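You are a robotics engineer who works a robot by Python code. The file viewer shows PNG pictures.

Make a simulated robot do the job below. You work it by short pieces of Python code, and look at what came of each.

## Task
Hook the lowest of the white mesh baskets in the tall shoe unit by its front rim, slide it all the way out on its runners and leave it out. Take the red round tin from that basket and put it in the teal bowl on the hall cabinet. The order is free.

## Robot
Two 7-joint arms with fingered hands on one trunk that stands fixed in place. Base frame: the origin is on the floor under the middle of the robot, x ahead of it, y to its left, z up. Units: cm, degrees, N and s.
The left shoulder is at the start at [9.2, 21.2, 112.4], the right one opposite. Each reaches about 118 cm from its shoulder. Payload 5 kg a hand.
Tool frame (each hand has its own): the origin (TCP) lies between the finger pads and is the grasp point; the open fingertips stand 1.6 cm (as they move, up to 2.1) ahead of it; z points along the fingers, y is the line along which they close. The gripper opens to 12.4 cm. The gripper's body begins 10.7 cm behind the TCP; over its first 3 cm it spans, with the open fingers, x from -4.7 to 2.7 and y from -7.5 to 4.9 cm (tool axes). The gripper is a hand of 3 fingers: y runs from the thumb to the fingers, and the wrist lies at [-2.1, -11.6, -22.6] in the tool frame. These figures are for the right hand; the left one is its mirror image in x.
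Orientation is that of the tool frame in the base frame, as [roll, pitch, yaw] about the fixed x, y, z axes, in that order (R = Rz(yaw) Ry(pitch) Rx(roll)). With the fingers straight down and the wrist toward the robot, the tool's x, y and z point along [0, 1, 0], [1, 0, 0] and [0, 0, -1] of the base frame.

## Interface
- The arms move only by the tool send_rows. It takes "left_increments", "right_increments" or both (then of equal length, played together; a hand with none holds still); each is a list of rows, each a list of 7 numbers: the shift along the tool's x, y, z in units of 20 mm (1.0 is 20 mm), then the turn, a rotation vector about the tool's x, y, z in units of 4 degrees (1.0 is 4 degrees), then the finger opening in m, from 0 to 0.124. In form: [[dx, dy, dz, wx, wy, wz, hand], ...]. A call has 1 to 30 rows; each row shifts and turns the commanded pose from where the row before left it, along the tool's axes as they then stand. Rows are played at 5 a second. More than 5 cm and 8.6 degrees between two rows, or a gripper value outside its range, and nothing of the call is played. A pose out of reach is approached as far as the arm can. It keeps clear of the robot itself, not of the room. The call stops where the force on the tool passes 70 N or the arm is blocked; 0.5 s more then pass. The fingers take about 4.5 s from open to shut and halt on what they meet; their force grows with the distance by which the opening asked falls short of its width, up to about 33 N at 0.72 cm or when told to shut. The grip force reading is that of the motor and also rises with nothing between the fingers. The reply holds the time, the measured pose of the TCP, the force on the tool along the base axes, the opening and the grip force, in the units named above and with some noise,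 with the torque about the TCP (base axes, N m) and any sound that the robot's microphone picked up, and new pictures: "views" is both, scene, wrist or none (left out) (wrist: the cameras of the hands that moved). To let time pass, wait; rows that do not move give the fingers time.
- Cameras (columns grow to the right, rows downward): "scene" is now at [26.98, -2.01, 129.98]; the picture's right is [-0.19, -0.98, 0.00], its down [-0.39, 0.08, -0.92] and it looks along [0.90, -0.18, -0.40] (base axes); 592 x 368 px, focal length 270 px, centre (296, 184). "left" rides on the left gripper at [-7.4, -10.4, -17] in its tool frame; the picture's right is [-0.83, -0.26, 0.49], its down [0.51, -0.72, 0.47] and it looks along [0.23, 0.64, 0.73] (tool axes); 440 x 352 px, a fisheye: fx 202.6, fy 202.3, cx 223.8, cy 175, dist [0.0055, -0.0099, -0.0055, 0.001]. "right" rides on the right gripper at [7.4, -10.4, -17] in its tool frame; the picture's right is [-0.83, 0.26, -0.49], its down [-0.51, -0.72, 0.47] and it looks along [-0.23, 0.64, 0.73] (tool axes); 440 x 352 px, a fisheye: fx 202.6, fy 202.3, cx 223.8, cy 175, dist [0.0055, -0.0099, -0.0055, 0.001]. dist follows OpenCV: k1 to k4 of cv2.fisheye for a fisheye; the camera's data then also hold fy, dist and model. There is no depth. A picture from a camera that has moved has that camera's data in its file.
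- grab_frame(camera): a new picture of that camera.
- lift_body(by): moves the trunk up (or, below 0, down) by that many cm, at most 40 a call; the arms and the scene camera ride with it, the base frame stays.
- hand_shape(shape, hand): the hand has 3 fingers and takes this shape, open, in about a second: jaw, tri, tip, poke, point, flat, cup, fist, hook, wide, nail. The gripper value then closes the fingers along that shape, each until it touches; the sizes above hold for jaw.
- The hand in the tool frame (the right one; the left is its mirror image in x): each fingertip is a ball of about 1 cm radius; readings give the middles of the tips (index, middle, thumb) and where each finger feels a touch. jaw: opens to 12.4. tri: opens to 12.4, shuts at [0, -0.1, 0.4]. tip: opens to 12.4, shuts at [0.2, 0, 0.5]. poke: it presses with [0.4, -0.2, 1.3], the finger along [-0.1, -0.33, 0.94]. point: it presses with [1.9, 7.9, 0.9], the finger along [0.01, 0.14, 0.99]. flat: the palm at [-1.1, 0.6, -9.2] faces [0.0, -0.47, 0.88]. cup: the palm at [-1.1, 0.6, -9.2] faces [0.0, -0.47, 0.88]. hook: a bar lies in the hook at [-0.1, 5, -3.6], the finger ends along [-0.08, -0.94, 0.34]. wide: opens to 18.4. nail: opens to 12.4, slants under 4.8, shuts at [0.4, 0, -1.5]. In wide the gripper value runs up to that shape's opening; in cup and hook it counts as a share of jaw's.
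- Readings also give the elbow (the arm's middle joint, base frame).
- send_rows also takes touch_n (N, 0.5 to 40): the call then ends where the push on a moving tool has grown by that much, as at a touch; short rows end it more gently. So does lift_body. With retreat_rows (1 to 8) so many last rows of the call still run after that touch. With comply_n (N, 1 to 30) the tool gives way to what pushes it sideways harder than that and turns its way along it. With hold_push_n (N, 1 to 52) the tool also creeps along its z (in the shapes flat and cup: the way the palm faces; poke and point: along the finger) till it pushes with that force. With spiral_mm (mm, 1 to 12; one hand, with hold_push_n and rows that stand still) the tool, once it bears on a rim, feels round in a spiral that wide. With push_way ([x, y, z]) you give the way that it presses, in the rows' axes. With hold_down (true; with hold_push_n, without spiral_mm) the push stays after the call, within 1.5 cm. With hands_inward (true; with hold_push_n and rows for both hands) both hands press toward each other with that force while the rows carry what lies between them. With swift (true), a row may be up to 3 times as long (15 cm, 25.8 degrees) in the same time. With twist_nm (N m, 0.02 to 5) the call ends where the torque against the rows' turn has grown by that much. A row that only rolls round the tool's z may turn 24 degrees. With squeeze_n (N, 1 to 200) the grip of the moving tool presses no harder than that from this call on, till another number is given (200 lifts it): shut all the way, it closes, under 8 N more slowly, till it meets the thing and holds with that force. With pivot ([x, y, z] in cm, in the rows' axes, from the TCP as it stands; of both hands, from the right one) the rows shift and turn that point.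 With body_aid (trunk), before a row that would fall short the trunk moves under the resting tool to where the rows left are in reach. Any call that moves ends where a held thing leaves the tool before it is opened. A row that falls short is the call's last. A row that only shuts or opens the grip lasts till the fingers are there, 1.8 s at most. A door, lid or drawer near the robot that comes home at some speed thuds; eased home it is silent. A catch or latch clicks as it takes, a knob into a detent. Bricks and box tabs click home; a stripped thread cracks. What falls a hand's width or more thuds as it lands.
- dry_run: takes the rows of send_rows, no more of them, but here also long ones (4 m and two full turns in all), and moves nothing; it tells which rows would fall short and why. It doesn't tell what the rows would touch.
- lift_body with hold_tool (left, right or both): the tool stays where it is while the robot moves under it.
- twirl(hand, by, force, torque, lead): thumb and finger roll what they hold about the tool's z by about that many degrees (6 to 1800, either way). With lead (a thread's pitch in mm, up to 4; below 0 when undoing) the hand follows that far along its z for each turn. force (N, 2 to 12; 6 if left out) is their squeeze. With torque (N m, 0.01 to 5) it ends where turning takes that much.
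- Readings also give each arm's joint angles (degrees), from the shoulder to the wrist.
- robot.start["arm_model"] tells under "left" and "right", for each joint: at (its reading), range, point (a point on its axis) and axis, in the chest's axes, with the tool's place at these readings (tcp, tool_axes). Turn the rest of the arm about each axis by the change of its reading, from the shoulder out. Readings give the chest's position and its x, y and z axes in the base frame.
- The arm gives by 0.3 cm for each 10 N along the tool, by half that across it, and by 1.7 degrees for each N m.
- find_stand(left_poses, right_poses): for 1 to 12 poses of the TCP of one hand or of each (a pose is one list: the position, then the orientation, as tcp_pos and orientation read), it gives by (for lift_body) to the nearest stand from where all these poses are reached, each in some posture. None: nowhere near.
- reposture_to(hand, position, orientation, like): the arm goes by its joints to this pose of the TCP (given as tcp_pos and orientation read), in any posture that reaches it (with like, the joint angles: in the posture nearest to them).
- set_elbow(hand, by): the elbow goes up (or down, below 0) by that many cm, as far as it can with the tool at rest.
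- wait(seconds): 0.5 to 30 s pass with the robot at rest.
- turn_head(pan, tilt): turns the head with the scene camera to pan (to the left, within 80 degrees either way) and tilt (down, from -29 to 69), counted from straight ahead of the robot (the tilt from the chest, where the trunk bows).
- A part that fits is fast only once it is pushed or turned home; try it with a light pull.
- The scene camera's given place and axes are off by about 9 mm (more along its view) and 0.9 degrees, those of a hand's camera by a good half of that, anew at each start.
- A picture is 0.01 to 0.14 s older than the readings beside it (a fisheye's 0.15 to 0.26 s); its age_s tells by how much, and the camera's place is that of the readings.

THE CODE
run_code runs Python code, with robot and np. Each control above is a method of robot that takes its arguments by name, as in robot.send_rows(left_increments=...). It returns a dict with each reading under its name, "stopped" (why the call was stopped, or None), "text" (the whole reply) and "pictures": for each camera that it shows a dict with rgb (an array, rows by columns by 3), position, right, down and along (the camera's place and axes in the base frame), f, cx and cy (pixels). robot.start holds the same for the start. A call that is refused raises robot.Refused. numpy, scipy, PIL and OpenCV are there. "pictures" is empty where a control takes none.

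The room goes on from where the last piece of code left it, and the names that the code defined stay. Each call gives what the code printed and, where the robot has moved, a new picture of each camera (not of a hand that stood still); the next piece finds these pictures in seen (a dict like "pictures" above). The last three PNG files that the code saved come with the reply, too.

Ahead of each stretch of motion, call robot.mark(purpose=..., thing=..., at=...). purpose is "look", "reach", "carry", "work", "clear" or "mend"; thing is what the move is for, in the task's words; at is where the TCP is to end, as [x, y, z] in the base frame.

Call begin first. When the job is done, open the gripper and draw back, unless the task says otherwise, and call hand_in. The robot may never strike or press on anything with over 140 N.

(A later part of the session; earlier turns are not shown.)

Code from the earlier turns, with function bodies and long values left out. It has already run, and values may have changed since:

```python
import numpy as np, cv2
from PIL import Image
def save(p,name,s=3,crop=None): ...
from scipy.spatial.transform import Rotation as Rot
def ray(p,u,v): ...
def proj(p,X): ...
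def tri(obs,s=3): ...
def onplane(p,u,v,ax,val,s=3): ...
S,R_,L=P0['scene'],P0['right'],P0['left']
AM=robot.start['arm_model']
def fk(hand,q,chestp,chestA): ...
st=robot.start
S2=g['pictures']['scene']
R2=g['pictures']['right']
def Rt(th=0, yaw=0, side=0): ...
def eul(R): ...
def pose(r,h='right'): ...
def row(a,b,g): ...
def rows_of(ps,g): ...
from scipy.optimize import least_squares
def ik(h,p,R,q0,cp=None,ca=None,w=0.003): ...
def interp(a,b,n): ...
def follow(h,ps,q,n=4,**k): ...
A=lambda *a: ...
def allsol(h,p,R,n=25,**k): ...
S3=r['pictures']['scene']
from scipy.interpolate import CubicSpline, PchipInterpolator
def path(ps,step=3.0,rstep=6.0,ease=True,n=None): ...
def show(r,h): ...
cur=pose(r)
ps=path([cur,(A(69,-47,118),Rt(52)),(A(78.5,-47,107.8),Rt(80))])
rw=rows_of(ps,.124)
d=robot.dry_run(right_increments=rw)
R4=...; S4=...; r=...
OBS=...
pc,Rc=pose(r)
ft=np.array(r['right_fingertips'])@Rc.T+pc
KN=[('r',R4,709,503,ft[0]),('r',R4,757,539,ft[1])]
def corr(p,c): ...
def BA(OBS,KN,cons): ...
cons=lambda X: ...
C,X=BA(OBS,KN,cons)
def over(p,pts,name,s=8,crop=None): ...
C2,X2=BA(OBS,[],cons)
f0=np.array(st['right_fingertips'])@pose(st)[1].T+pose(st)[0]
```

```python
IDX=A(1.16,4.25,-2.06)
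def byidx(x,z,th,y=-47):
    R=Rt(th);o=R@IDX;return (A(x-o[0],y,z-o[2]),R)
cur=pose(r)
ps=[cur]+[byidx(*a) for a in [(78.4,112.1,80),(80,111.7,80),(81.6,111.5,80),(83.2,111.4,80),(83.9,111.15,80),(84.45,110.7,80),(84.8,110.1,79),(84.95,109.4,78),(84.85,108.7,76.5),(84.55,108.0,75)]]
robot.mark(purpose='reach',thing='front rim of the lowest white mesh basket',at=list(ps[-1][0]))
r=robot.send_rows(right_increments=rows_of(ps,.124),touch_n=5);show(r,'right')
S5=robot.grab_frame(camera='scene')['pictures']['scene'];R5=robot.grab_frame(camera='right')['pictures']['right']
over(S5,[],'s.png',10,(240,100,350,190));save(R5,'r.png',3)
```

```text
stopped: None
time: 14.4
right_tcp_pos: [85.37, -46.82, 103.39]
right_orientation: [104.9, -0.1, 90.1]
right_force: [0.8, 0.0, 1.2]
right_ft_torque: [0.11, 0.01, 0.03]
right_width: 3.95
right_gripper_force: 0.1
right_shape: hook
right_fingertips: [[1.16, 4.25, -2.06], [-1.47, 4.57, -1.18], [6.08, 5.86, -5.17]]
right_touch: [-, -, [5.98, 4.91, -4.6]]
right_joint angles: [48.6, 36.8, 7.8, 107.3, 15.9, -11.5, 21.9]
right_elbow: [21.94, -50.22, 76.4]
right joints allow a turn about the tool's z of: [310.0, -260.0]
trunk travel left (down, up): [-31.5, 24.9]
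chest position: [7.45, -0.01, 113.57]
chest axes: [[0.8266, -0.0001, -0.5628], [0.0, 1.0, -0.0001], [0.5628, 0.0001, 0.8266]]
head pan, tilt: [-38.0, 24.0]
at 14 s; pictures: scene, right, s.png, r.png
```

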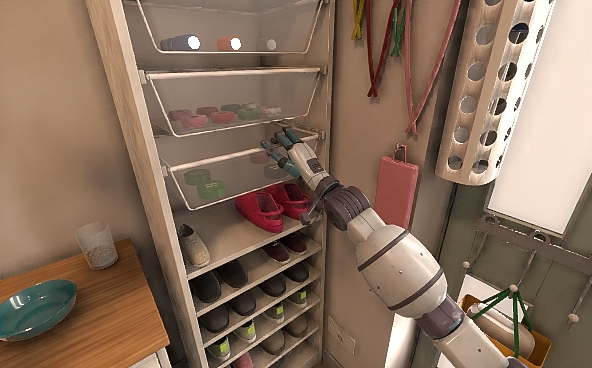

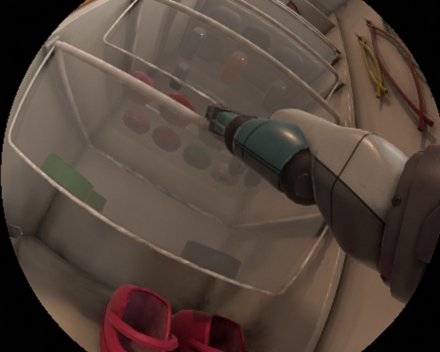

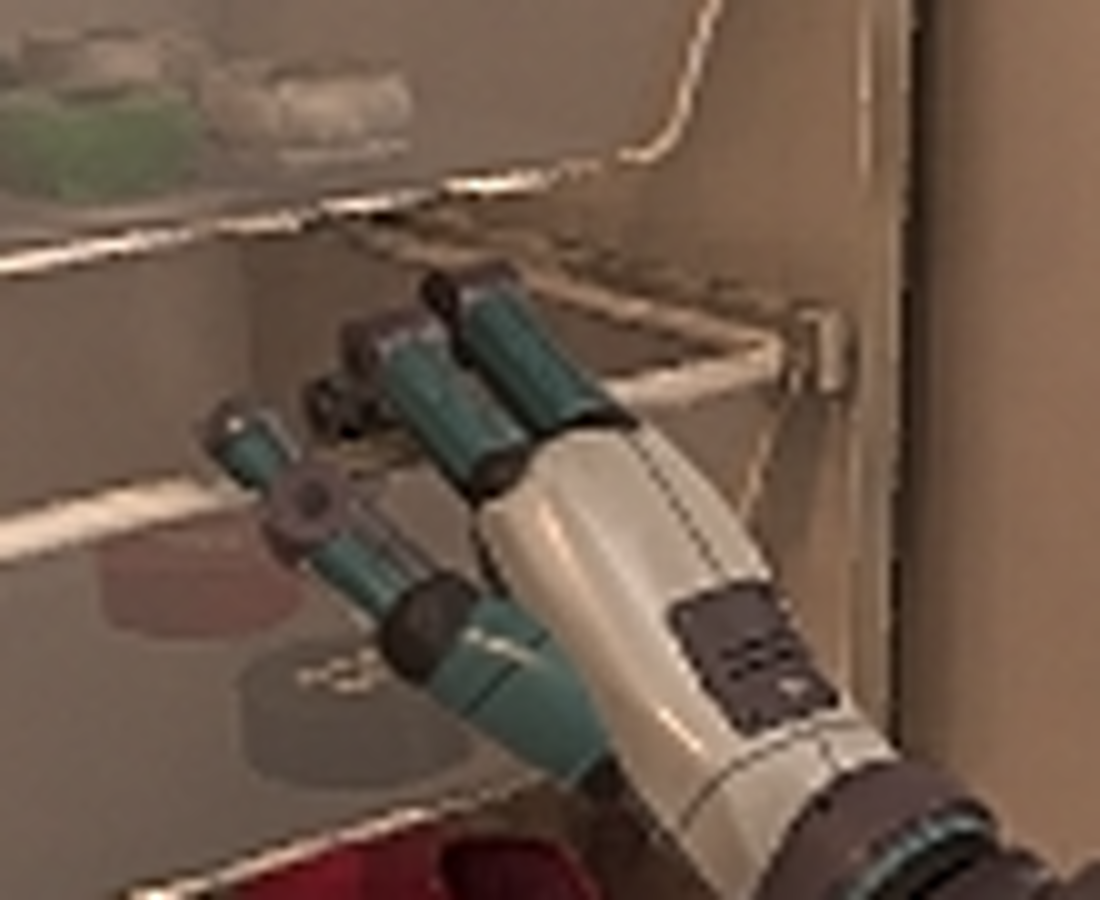

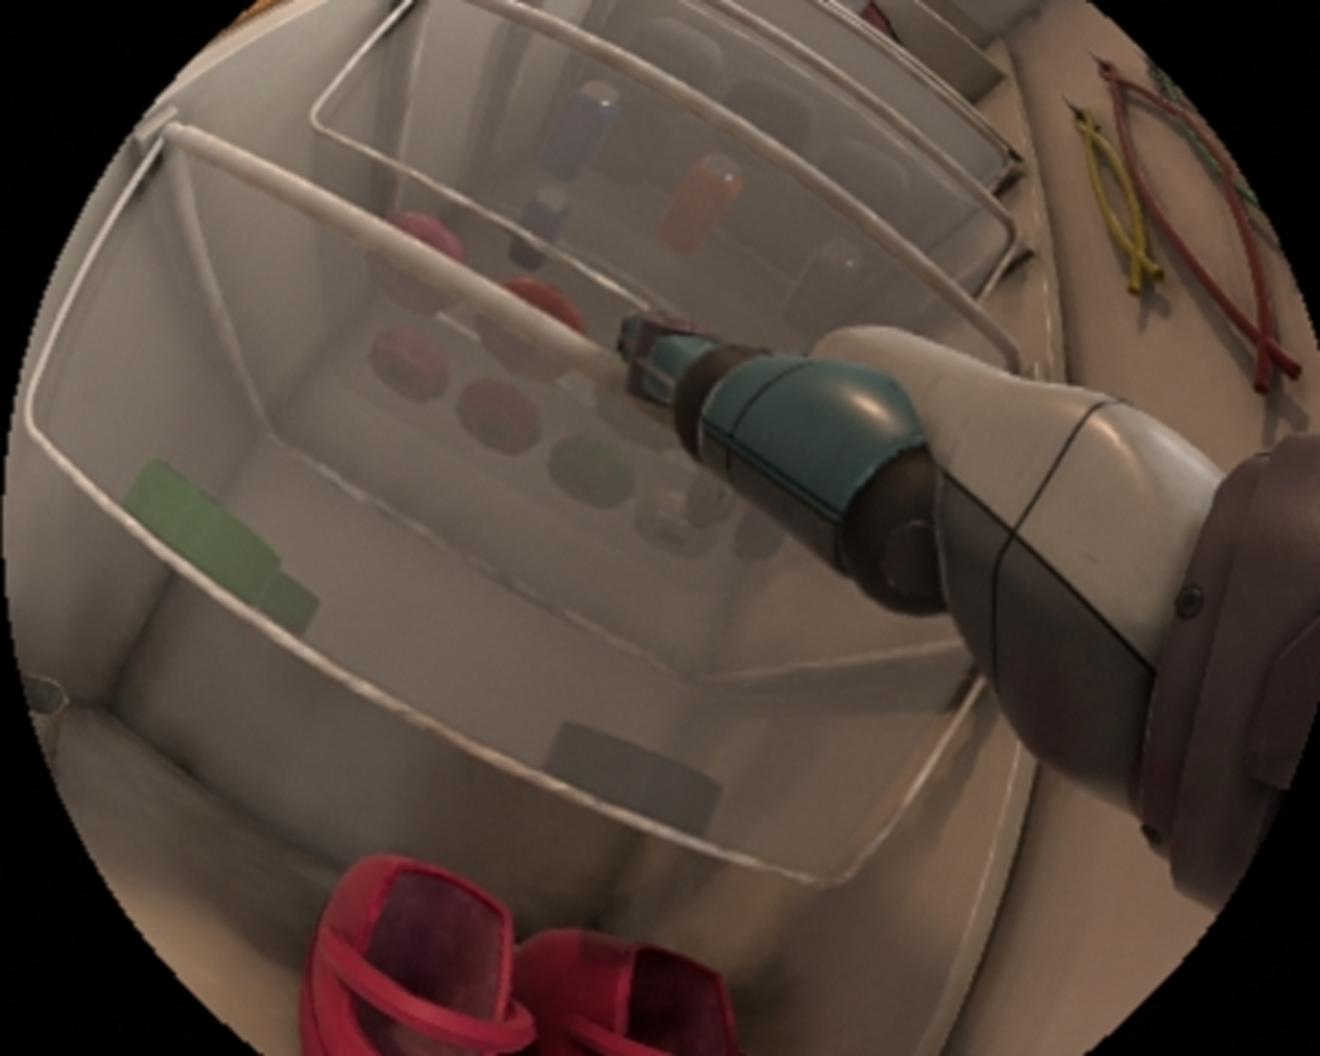

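```python
cur=ps[-1]
ps=[cur]+[(cur[0]+A(-d,0,-.2),cur[1]) for d in np.arange(1,15.1,1)]
robot.mark(purpose='work',thing='lowest white mesh basket',at=[58,-47,103.2])
r=robot.send_rows(right_increments=rows_of(ps,.124),touch_n=20);show(r,'right')
```

```text
stopped: None
time: 21.5
right_tcp_pos: [70.34, -46.79, 103.15]
right_orientation: [105.0, -0.1, 90.1]
right_force: [0.7, -0.4, 1.4]
right_ft_torque: [0.04, 0.06, 0.02]
right_width: 4.01
right_gripper_force: 0.1
right_shape: hook
right_fingertips: [[1.16, 4.25, -2.06], [-1.47, 4.57, -1.18], [6.21, 5.93, -5.08]]
right_touch: [[1.24, 3.79, -2.73], -, [6.17, 5.21, -4.28]]
right_joint angles: [27.1, 36.8, 23.3, 126.3, 18.8, -13.9, 24.3]
right_elbow: [7.71, -50.99, 75.18]
right joints allow a turn about the tool's z of: [180.0, -250.0]
trunk travel left (down, up): [-31.5, 24.9]
chest position: [7.47, -0.02, 113.57]
chest axes: [[0.8264, 0.0, -0.5631], [0.0, 1.0, 0.0], [0.5631, 0.0, 0.8264]]
head pan, tilt: [-38.0, 24.0]
at 22 s; pictures: scene, right
```

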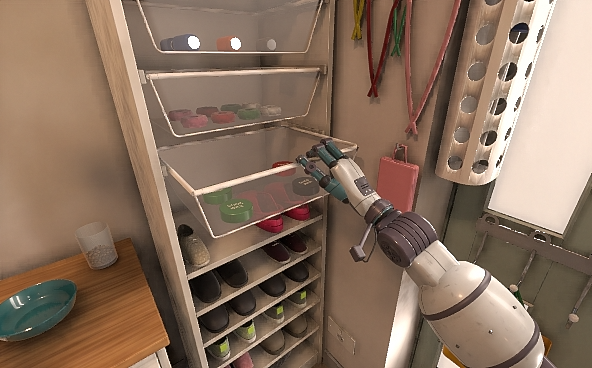

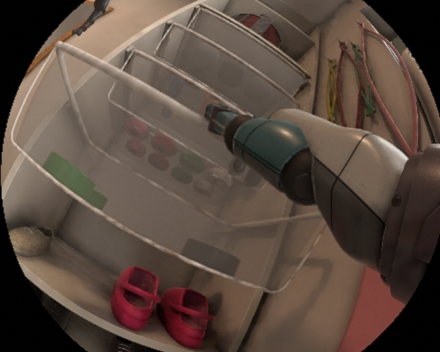

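```python
S6=seen['scene']
cur=ps[-1]
ps=[cur]+[(cur[0]+A(-d,0,0),cur[1]) for d in np.arange(1,17.1,1)]
print(robot.dry_run(right_increments=rows_of(ps,.124))['text'])
robot.mark(purpose='work',thing='lowest white mesh basket',at=[57,-47,103.2])
r=robot.send_rows(right_increments=rows_of(ps,.124),touch_n=9);show(r,'right')
```

```text
every row is in reach
right fingertips at the last pose, as now bent (base frame): [[52.4, -45.8, 107.8], [53.3, -48.5, 108.0], [49.9, -40.8, 110.2]]
stopped: stopped in row 12 (right hand): the force on the tool changed by as much as was asked; the commanded pose now lies on the row's line, as far along as the tool got
time: 26.6
right_tcp_pos: [59.82, -46.84, 103.06]
right_orientation: [105.6, -0.1, 90.0]
right_force: [5.5, -1.3, 4.4]
right_ft_torque: [0.15, 0.39, -0.07]
right_width: 4.01
right_gripper_force: 0.1
right_shape: hook
right_fingertips: [[1.14, 4.31, -2.06], [-1.47, 4.57, -1.18], [6.21, 5.93, -5.08]]
right_touch: [[1.26, 3.98, -2.68], -, -]
right_joint angles: [10.2, 34.8, 35.9, 136.9, 22.7, -11.9, 25.9]
right_elbow: [-3.78, -50.2, 76.46]
right joints allow a turn about the tool's z of: [40.0, -210.0]
trunk travel left (down, up): [-31.5, 24.9]
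chest position: [7.55, -0.15, 113.57]
chest axes: [[0.8261, -0.0001, -0.5635], [0.0, 1.0, -0.0002], [0.5635, 0.0002, 0.8261]]
head pan, tilt: [-38.0, 24.0]
stopped in row 12 (right hand): the force on the tool changed by as much as was asked; the commanded pose now lies on the row's line, as far along as the tool got
at 27 s; pictures: scene, right
```

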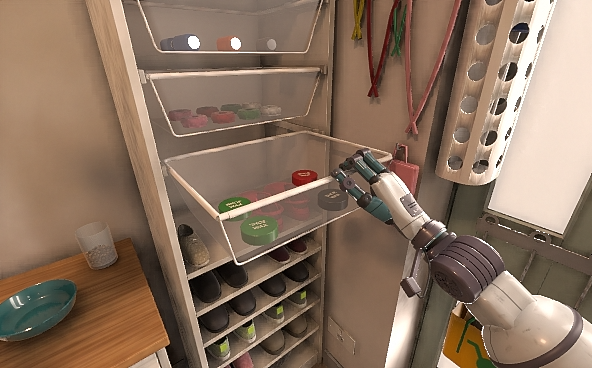

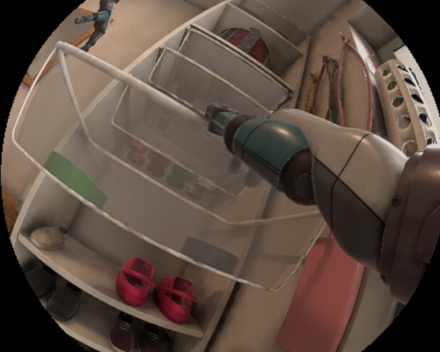

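```python
S7=seen['scene'];R7=seen['right']
rw=[[0,-.3*.259/2,-.3*.966/2,0,0,0,.124]]*4
robot.mark(purpose='work',thing='lowest white mesh basket',at=[59,-47,103.1])
r=robot.send_rows(right_increments=rw,touch_n=9);show(r,'right')
S8=robot.grab_frame(camera='scene')['pictures']['scene']
over(S7,[],'a.png',6,(150,110,410,280));over(S8,[],'b.png',6,(150,110,410,280))
```

```text
stopped: stopped in row 3 (right hand): the force on the tool changed by as much as was asked; the commanded pose now lies on the row's line, as far along as the tool got
time: 27.8
right_tcp_pos: [59.85, -46.63, 103.05]
right_orientation: [106.4, -0.1, 89.7]
right_force: [9.6, -0.2, 6.3]
right_ft_torque: [0.04, 0.5, -0.09]
right_width: 3.96
right_gripper_force: 0.0
right_shape: hook
right_fingertips: [[1.05, 4.21, -2.03], [-1.47, 4.57, -1.18], [6.06, 5.93, -5.16]]
right_touch: [[1.03, 3.89, -2.56], -, -]
right_joint angles: [10.3, 35.0, 36.2, 137.4, 22.8, -13.4, 26.1]
right_elbow: [-3.78, -50.17, 76.6]
right joints allow a turn about the tool's z of: [30.0, -210.0]
trunk travel left (down, up): [-31.5, 24.9]
chest position: [7.58, -0.13, 113.57]
chest axes: [[0.8259, -0.0002, -0.5638], [0.0, 1.0, -0.0004], [0.5638, 0.0003, 0.8259]]
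head pan, tilt: [-38.0, 24.0]
stopped in row 3 (right hand): the force on the tool changed by as much as was asked; the commanded pose now lies on the row's line, as far along as the tool got
at 28 s; pictures: scene, a.png, b.png
```

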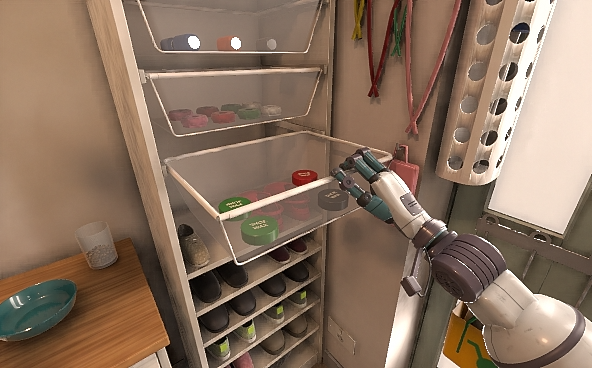

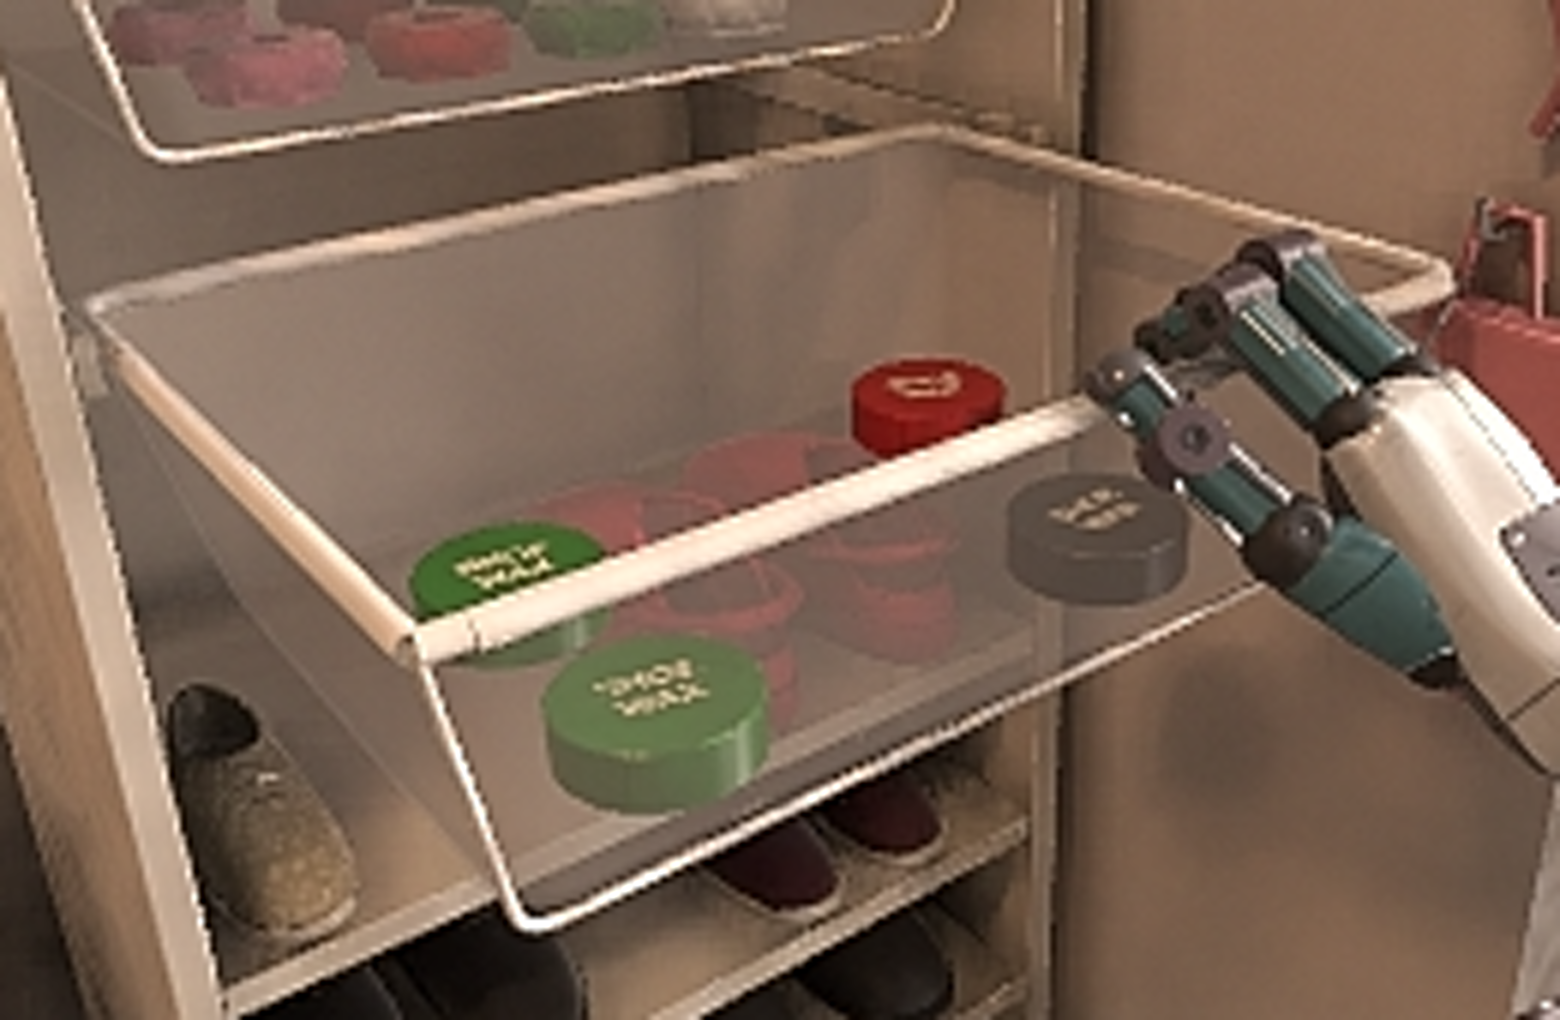

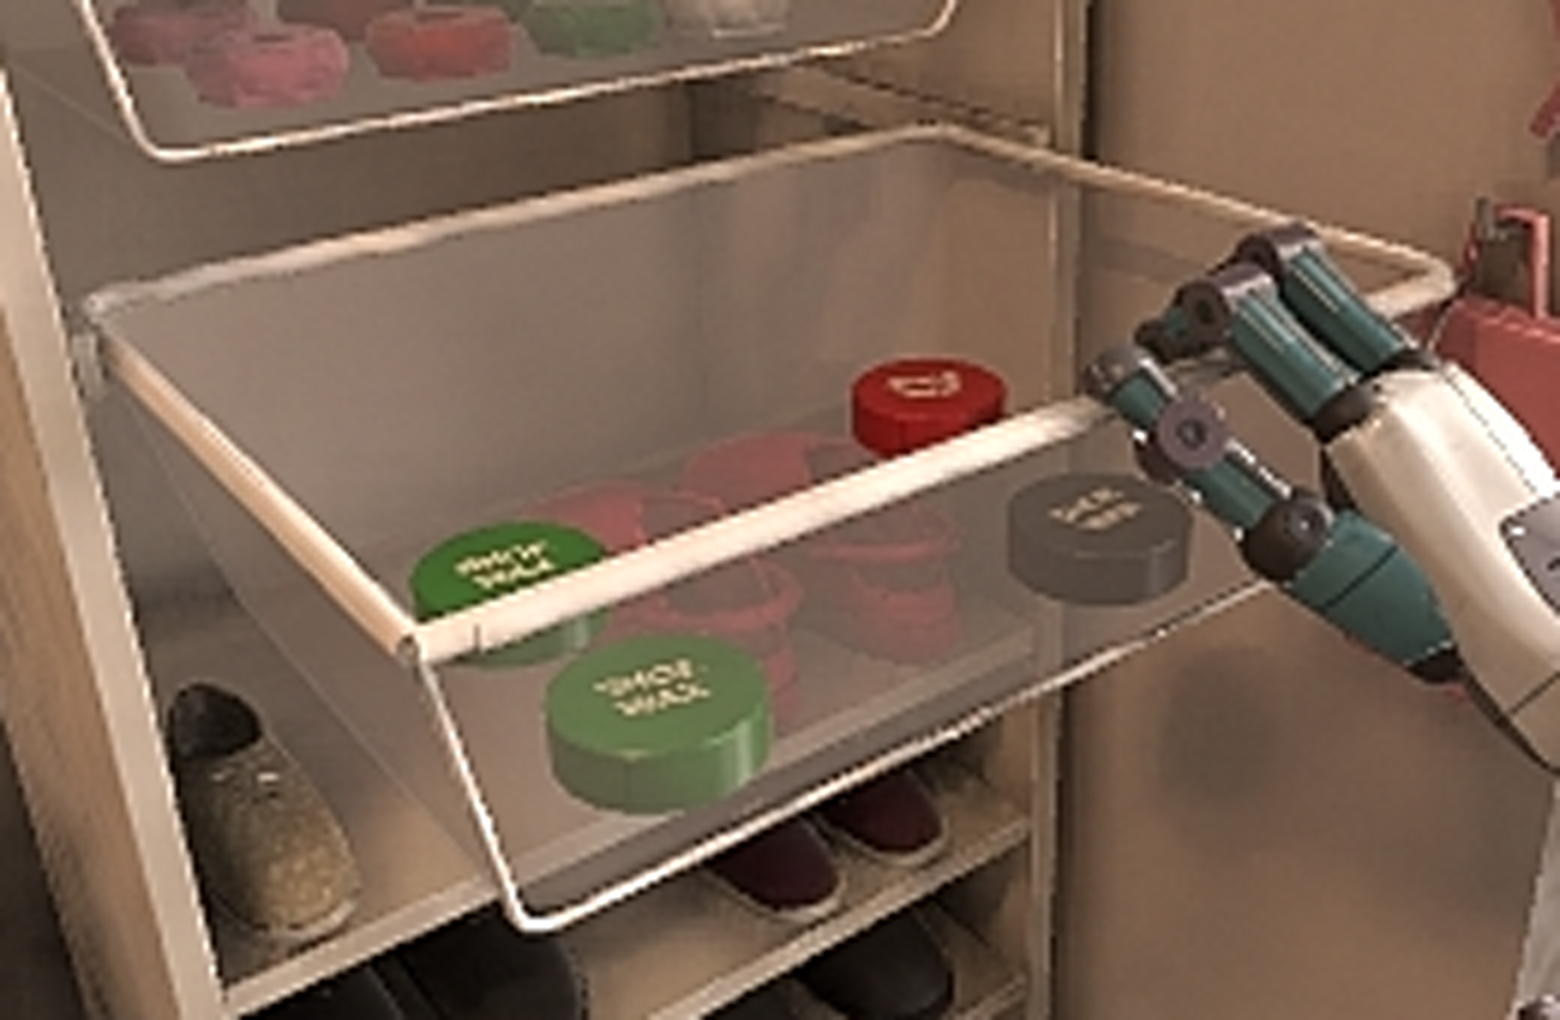

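```python
cur=(A(59.6,-46.9,103.1),Rt(75))
ps=[cur]+[(cur[0]+A(*d),cur[1]) for d in [(.2,0,.5),(.55,0,1.3),(.6,0,2.4),(.2,-.2,3.6),(-1,-.8,4.3),(-3,-1.8,4.4),(-5.2,-2.8,4),(-7,-3.5,3.2),(-8,-3.8,2.5)]]
d=robot.dry_run(right_increments=rows_of(ps,.124));print(d['text'])
assert 'every row' in d['text']
robot.mark(purpose='clear',thing='lowest white mesh basket',at=list(ps[-1][0]))
r=robot.send_rows(right_increments=rows_of(ps,.124));show(r,'right')
S9=robot.grab_frame(camera='scene')['pictures']['scene'];s9=corr(S9,C['s'])
over(S9,[],'a.png',6,(150,110,410,280))
s8=corr(S8,C['s'])
q=lambda p,u,v,z:onplane(p,150+u/6,110+v/6,2,z,1)
for z in (99.5,100): print('red',q(s8,928,387,z),q(s8,852,391,z),q(s8,1005,385,z),'black',q(s8,1100,513,z),'green',q(s8,657,695,z),q(s8,545,712,z),q(s8,772,682,z))
print('rim',q(s8,410,645,109),q(s8,1447,277,109),q(s8,93,305,109),q(s8,943,130,109),'bottom',q(s8,530,928,96.9))
print('green near top/bottom',q(s8,640,757,99.7),q(s8,650,814,97.1))
```

```text
every row is in reach
right fingertips at the last pose, as now bent (base frame): [[50.8, -49.7, 110.3], [51.7, -52.3, 110.5], [48.3, -44.7, 112.7]]
stopped: None
time: 30.1
right_tcp_pos: [51.6, -50.74, 105.84]
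right_orientation: [105.0, 0.1, 89.9]
right_force: [-0.4, 0.0, 0.0]
right_ft_torque: [0.0, 0.0, 0.0]
right_width: 4.01
right_gripper_force: 0.0
right_shape: hook
right_fingertips: [[1.05, 4.21, -2.03], [-1.47, 4.57, -1.18], [6.24, 5.93, -5.12]]
right_joint angles: [-7.2, 35.5, 52.4, 140.3, 31.4, -4.1, 28.8]
right_elbow: [-13.79, -51.24, 83.01]
right joints allow a turn about the tool's z of: [10.0, -190.0]
trunk travel left (down, up): [-31.5, 24.9]
chest position: [7.46, 0.03, 113.49]
chest axes: [[0.8264, -0.0001, -0.563], [0.0, 1.0, 0.0], [0.563, 0.0, 0.8264]]
head pan, tilt: [-38.0, 24.0]
red [ 80.38 -52.59  99.5 ] [ 82.34 -49.47  99.5 ] [ 78.17 -55.6   99.5 ] black [ 65.54 -49.39  99.5 ] green [ 65.42 -28.5   99.5 ] [ 66.89 -25.12  99.5 ] [ 63.63 -31.93  99.5 ]
red [ 79.44 -51.82 100.  ] [ 81.37 -48.75 100.  ] [ 77.27 -54.78 100.  ] black [ 64.85 -48.67 100.  ] green [ 64.73 -28.14 100.  ] [ 66.18 -24.81 100.  ] [ 62.98 -31.51 100.  ]
rim [ 58.07 -18.02 109.  ] [ 58.27 -60.4  109.  ] [ 89.63 -18.68 109.  ] [ 89.61 -61.28 109.  ] bottom [ 60.64 -21.11  96.9 ]
green near top/bottom [ 62.45 -26.13  99.7 ] [ 62.86 -26.51  97.1 ]
at 30 s; pictures: scene, right, a.png
```

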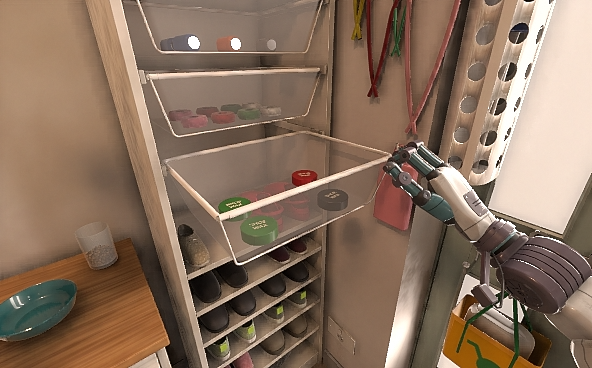

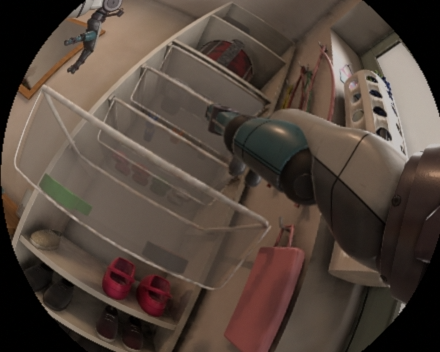

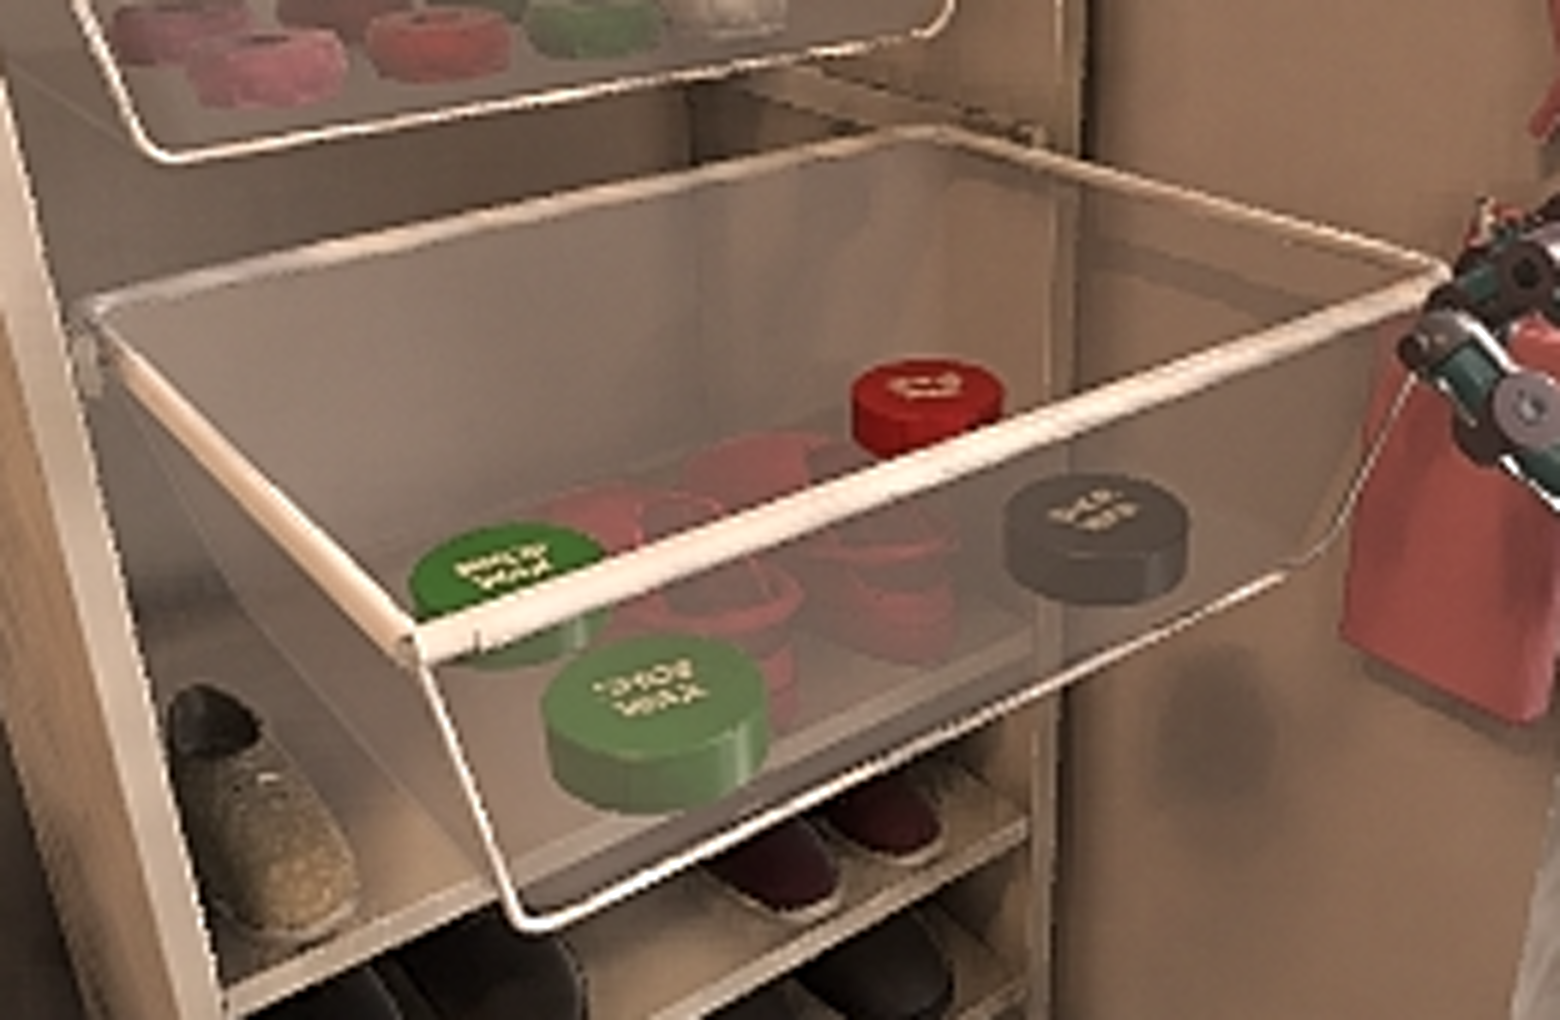

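```python
CP=np.array(r['chest position']);CA=np.array(r['chest axes'])
def segd(a,b,c,d):
    t=np.linspace(0,1,60)[:,None];Pp=a+(b-a)*t;Q=c+(d-c)*t
    D=np.linalg.norm(Pp[:,None]-Q[None],axis=2);return D.min()
RIMS=[(A(58,-18,109),A(89,-18,109)),(A(58,-18,109),A(58,-60,109))]
def ikz(h,p,R,q0,ez):
    rg=np.array(AM[h]['range']); q0=np.clip(q0,rg[:,0]+.1,rg[:,1]-.1)
    def f(q):
        pts,t,T=fk(h,q,CP,CA)
        return np.r_[t-p,np.degrees(Rot.from_matrix(T.T@R).as_rotvec())*.5,(pts[3][2]-ez)*.03]
    s=least_squares(f,q0,bounds=(rg[:,0],rg[:,1]),max_nfev=80)
    return s.x,np.linalg.norm(s.fun[:6]),fk(h,s.x,CP,CA)[0]
G=A(80.3,-52.3,98.8)
for th,yaw,sd in ((2,-40,-10),(2,-40,-15),(2,-40,-20),(2,-30,-15),(2,-20,-15),(2,-10,-20),(6,-40,-10)):
    for ez in (114,120,126):
        q_,e,pts=ikz('left',G,Rt(th,yaw,sd),A(128,-19,-83,56,64,-63,60),ez)
        print(th,yaw,sd,q_.round(0),'e%.2f'%e,pts[3].round(0),pts[5].round(1),'rim %.1f'%min(segd(pts[4],pts[5],*s) for s in RIMS))
print('right')
for th,yaw,sd in ((2,-40,0),(2,-25,0)):
    for ez in (114,122,130):
        q_,e,pts=ikz('right',G,Rt(th,yaw,sd),A(133,77,-89,101,73,-69,37),ez)
        print(th,yaw,sd,q_.round(0),'e%.2f'%e,pts[3].round(0),pts[5].round(1),'rim %.1f'%min(segd(pts[4],pts[5],*s) for s in RIMS))
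```

```text
2 -40 -10 [131. -23. -90.  41.  86. -53.  30.] e0.91 [ 51.  -1. 117.] [ 74.1 -38.8 119.9] rim 9.7
2 -40 -10 [131. -23. -90.  41.  87. -53.  30.] e0.91 [ 51.  -1. 117.] [ 74.1 -38.8 119.9] rim 9.8
2 -40 -10 [131. -23. -91.  41.  88. -52.  30.] e0.92 [ 51.  -1. 118.] [ 74.1 -38.8 119.9] rim 9.9
2 -40 -15 [130. -23. -89.  38.  92. -51.  27.] e0.44 [ 52.  -1. 117.] [ 75.6 -37.9 119.5] rim 9.2
2 -40 -15 [131. -23. -91.  38.  93. -51.  27.] e0.44 [ 51.  -1. 117.] [ 75.6 -37.9 119.5] rim 9.4
2 -40 -15 [131. -23. -92.  38.  95. -50.  27.] e0.45 [ 51.  -1. 117.] [ 75.6 -37.9 119.5] rim 9.6
2 -40 -20 [128. -23. -86.  36.  94. -51.  25.] e0.05 [ 52.  -1. 116.] [ 77.1 -36.9 118.8] rim 8.2
2 -40 -20 [132. -23. -95.  36. 104. -48.  24.] e0.06 [ 51.  -1. 117.] [ 77.1 -36.9 118.8] rim 9.5
2 -40 -20 [133. -23. -98.  37. 108. -46.  24.] e0.10 [ 51.  -1. 118.] [ 77.1 -36.9 118.8] rim 10.0
2 -30 -15 [130. -23. -88.  42.  80. -54.  44.] e0.13 [ 52.  -1. 117.] [ 73.5 -39.2 119.6] rim 9.1
2 -30 -15 [132. -23. -92.  42.  84. -52.  44.] e0.13 [ 51.  -1. 118.] [ 73.5 -39.2 119.6] rim 9.8
2 -30 -15 [133. -23. -95.  42.  87. -51.  44.] e0.15 [ 51.  -1. 118.] [ 73.5 -39.1 119.6] rim 10.3
2 -20 -15 [130. -23. -89.  45.  72. -57.  59.] e0.27 [ 51.  -1. 117.] [ 71.3 -40.4 119.5] rim 9.3
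2 -20 -15 [131. -23. -91.  45.  74. -57.  59.] e0.27 [ 51.  -1. 118.] [ 71.3 -40.4 119.5] rim 9.7
2 -20 -15 [132. -23. -93.  45.  76. -56.  60.] e0.28 [ 51.  -1. 118.] [ 71.3 -40.4 119.5] rim 10.0
2 -10 -20 [126. -22. -82.  48.  58. -63.  72.] e0.00 [ 52.  -0. 114.] [ 69.9 -40.6 118.9] rim 7.0
2 -10 -20 [135. -23. -99.  48.  76. -54.  77.] e0.00 [ 51.  -0. 120.] [ 69.9 -40.6 118.9] rim 11.0
2 -10 -20 [ 138.  -23. -104.   48.   82.  -51.   77.] e0.02 [ 51.  -1. 122.] [ 69.9 -40.6 118.8] rim 12.2
6 -40 -10 [126. -23. -80.  42.  72. -55.  31.] e0.00 [ 52.  -1. 114.] [ 73.6 -38.8 119.3] rim 7.3
6 -40 -10 [ 135.  -23. -101.   42.   96.  -45.   32.] e0.00 [ 51.  -1. 120.] [ 73.6 -38.8 119.3] rim 11.3
6 -40 -10 [ 137.  -23. -104.   43.   99.  -44.   32.] e0.03 [ 51.  -1. 121.] [ 73.6 -38.8 119.3] rim 11.8
right
2 -40 0 [128.  69. -84.  98.  56. -84.  69.] e0.00 [ 30. -64. 114.] [ 69.5 -46.  120.9] rim 9.7
2 -40 0 [ 155.   67. -119.   98.   64.  -75.   74.] e0.00 [ 29. -64. 122.] [ 69.5 -46.  120.9] rim 12.4
2 -40 0 [ 170.   61. -141.   98.   70.  -66.   78.] e0.00 [ 29. -62. 129.] [ 69.5 -46.  120.9] rim 14.2
2 -25 0 [128.  71. -85.  98.  62. -75.  54.] e0.00 [ 28. -65. 114.] [ 68.2 -49.  120.9] rim 10.0
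2 -25 0 [ 158.   69. -123.   98.   69.  -64.   59.] e0.00 [ 27. -65. 122.] [ 68.2 -49.  120.9] rim 12.4
2 -25 0 [ 170.   65. -139.   98.   73.  -58.   61.] e0.00 [ 27. -63. 127.] [ 68.2 -49.  120.9] rim 13.4
at 30 s; pictures: none, as the robot has not moved
```

```python
RG=Rt(3,-28,-20)
cur=pose(r,'left')
ps=path([cur,(A(71,-5,128),Rt(4,-12,-6)),(A(70,-30,119),Rt(4,-24,-16)),(A(74,-47,108.5),RG)],step=3.4)
rw=rows_of(ps,np.linspace(.124,.092,len(ps)-1))
d=robot.dry_run(left_increments=rw+[row(ps[-1],(G,RG),.092)]);print(len(rw),d['text'])
assert 'every row' in d['text']
robot.mark(purpose='reach',thing='red round tin',at=list(G))
r=robot.send_rows(left_increments=rw);show(r,'left')
cmd=ps[-1]
S10=robot.grab_frame(camera='scene')['pictures']['scene'];L10=robot.grab_frame(camera='left')['pictures']['left'];R10=robot.grab_frame(camera='right')['pictures']['right']
save(S10,'s.png',3);save(L10,'l.png',3);save(R10,'r.png',3)
```

```text
22 every row is in reach
left fingertips at the last pose, as now bent (base frame): [[86.1, -56.6, 99.3], [87.2, -54.6, 98.4], [73.9, -49.1, 98.4]]
stopped: None
time: 35.1
left_tcp_pos: [74.01, -46.92, 108.67]
left_orientation: [176.9, 20.0, 61.0]
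left_force: [0.5, 0.5, 0.5]
left_ft_torque: [-0.03, 0.02, -0.01]
left_width: 9.28
left_gripper_force: 0.1
left_shape: jaw
left_fingertips: [[-0.76, 5.4, 0.49], [1.58, 5.65, 0.46], [0.03, -5.64, 0.46]]
left_joint angles: [138.1, -9.8, -87.6, 66.6, 80.9, -56.4, 61.3]
left_elbow: [54.26, 9.33, 123.73]
left joints allow a turn about the tool's z of: [80.0, -50.0]
trunk travel left (down, up): [-31.5, 24.9]
chest position: [7.44, 0.08, 113.47]
chest axes: [[0.8265, -0.0003, -0.563], [0.0001, 1.0, -0.0005], [0.563, 0.0003, 0.8265]]
head pan, tilt: [-38.0, 24.0]
at 35 s; pictures: scene, left, s.png, l.png, r.png
```

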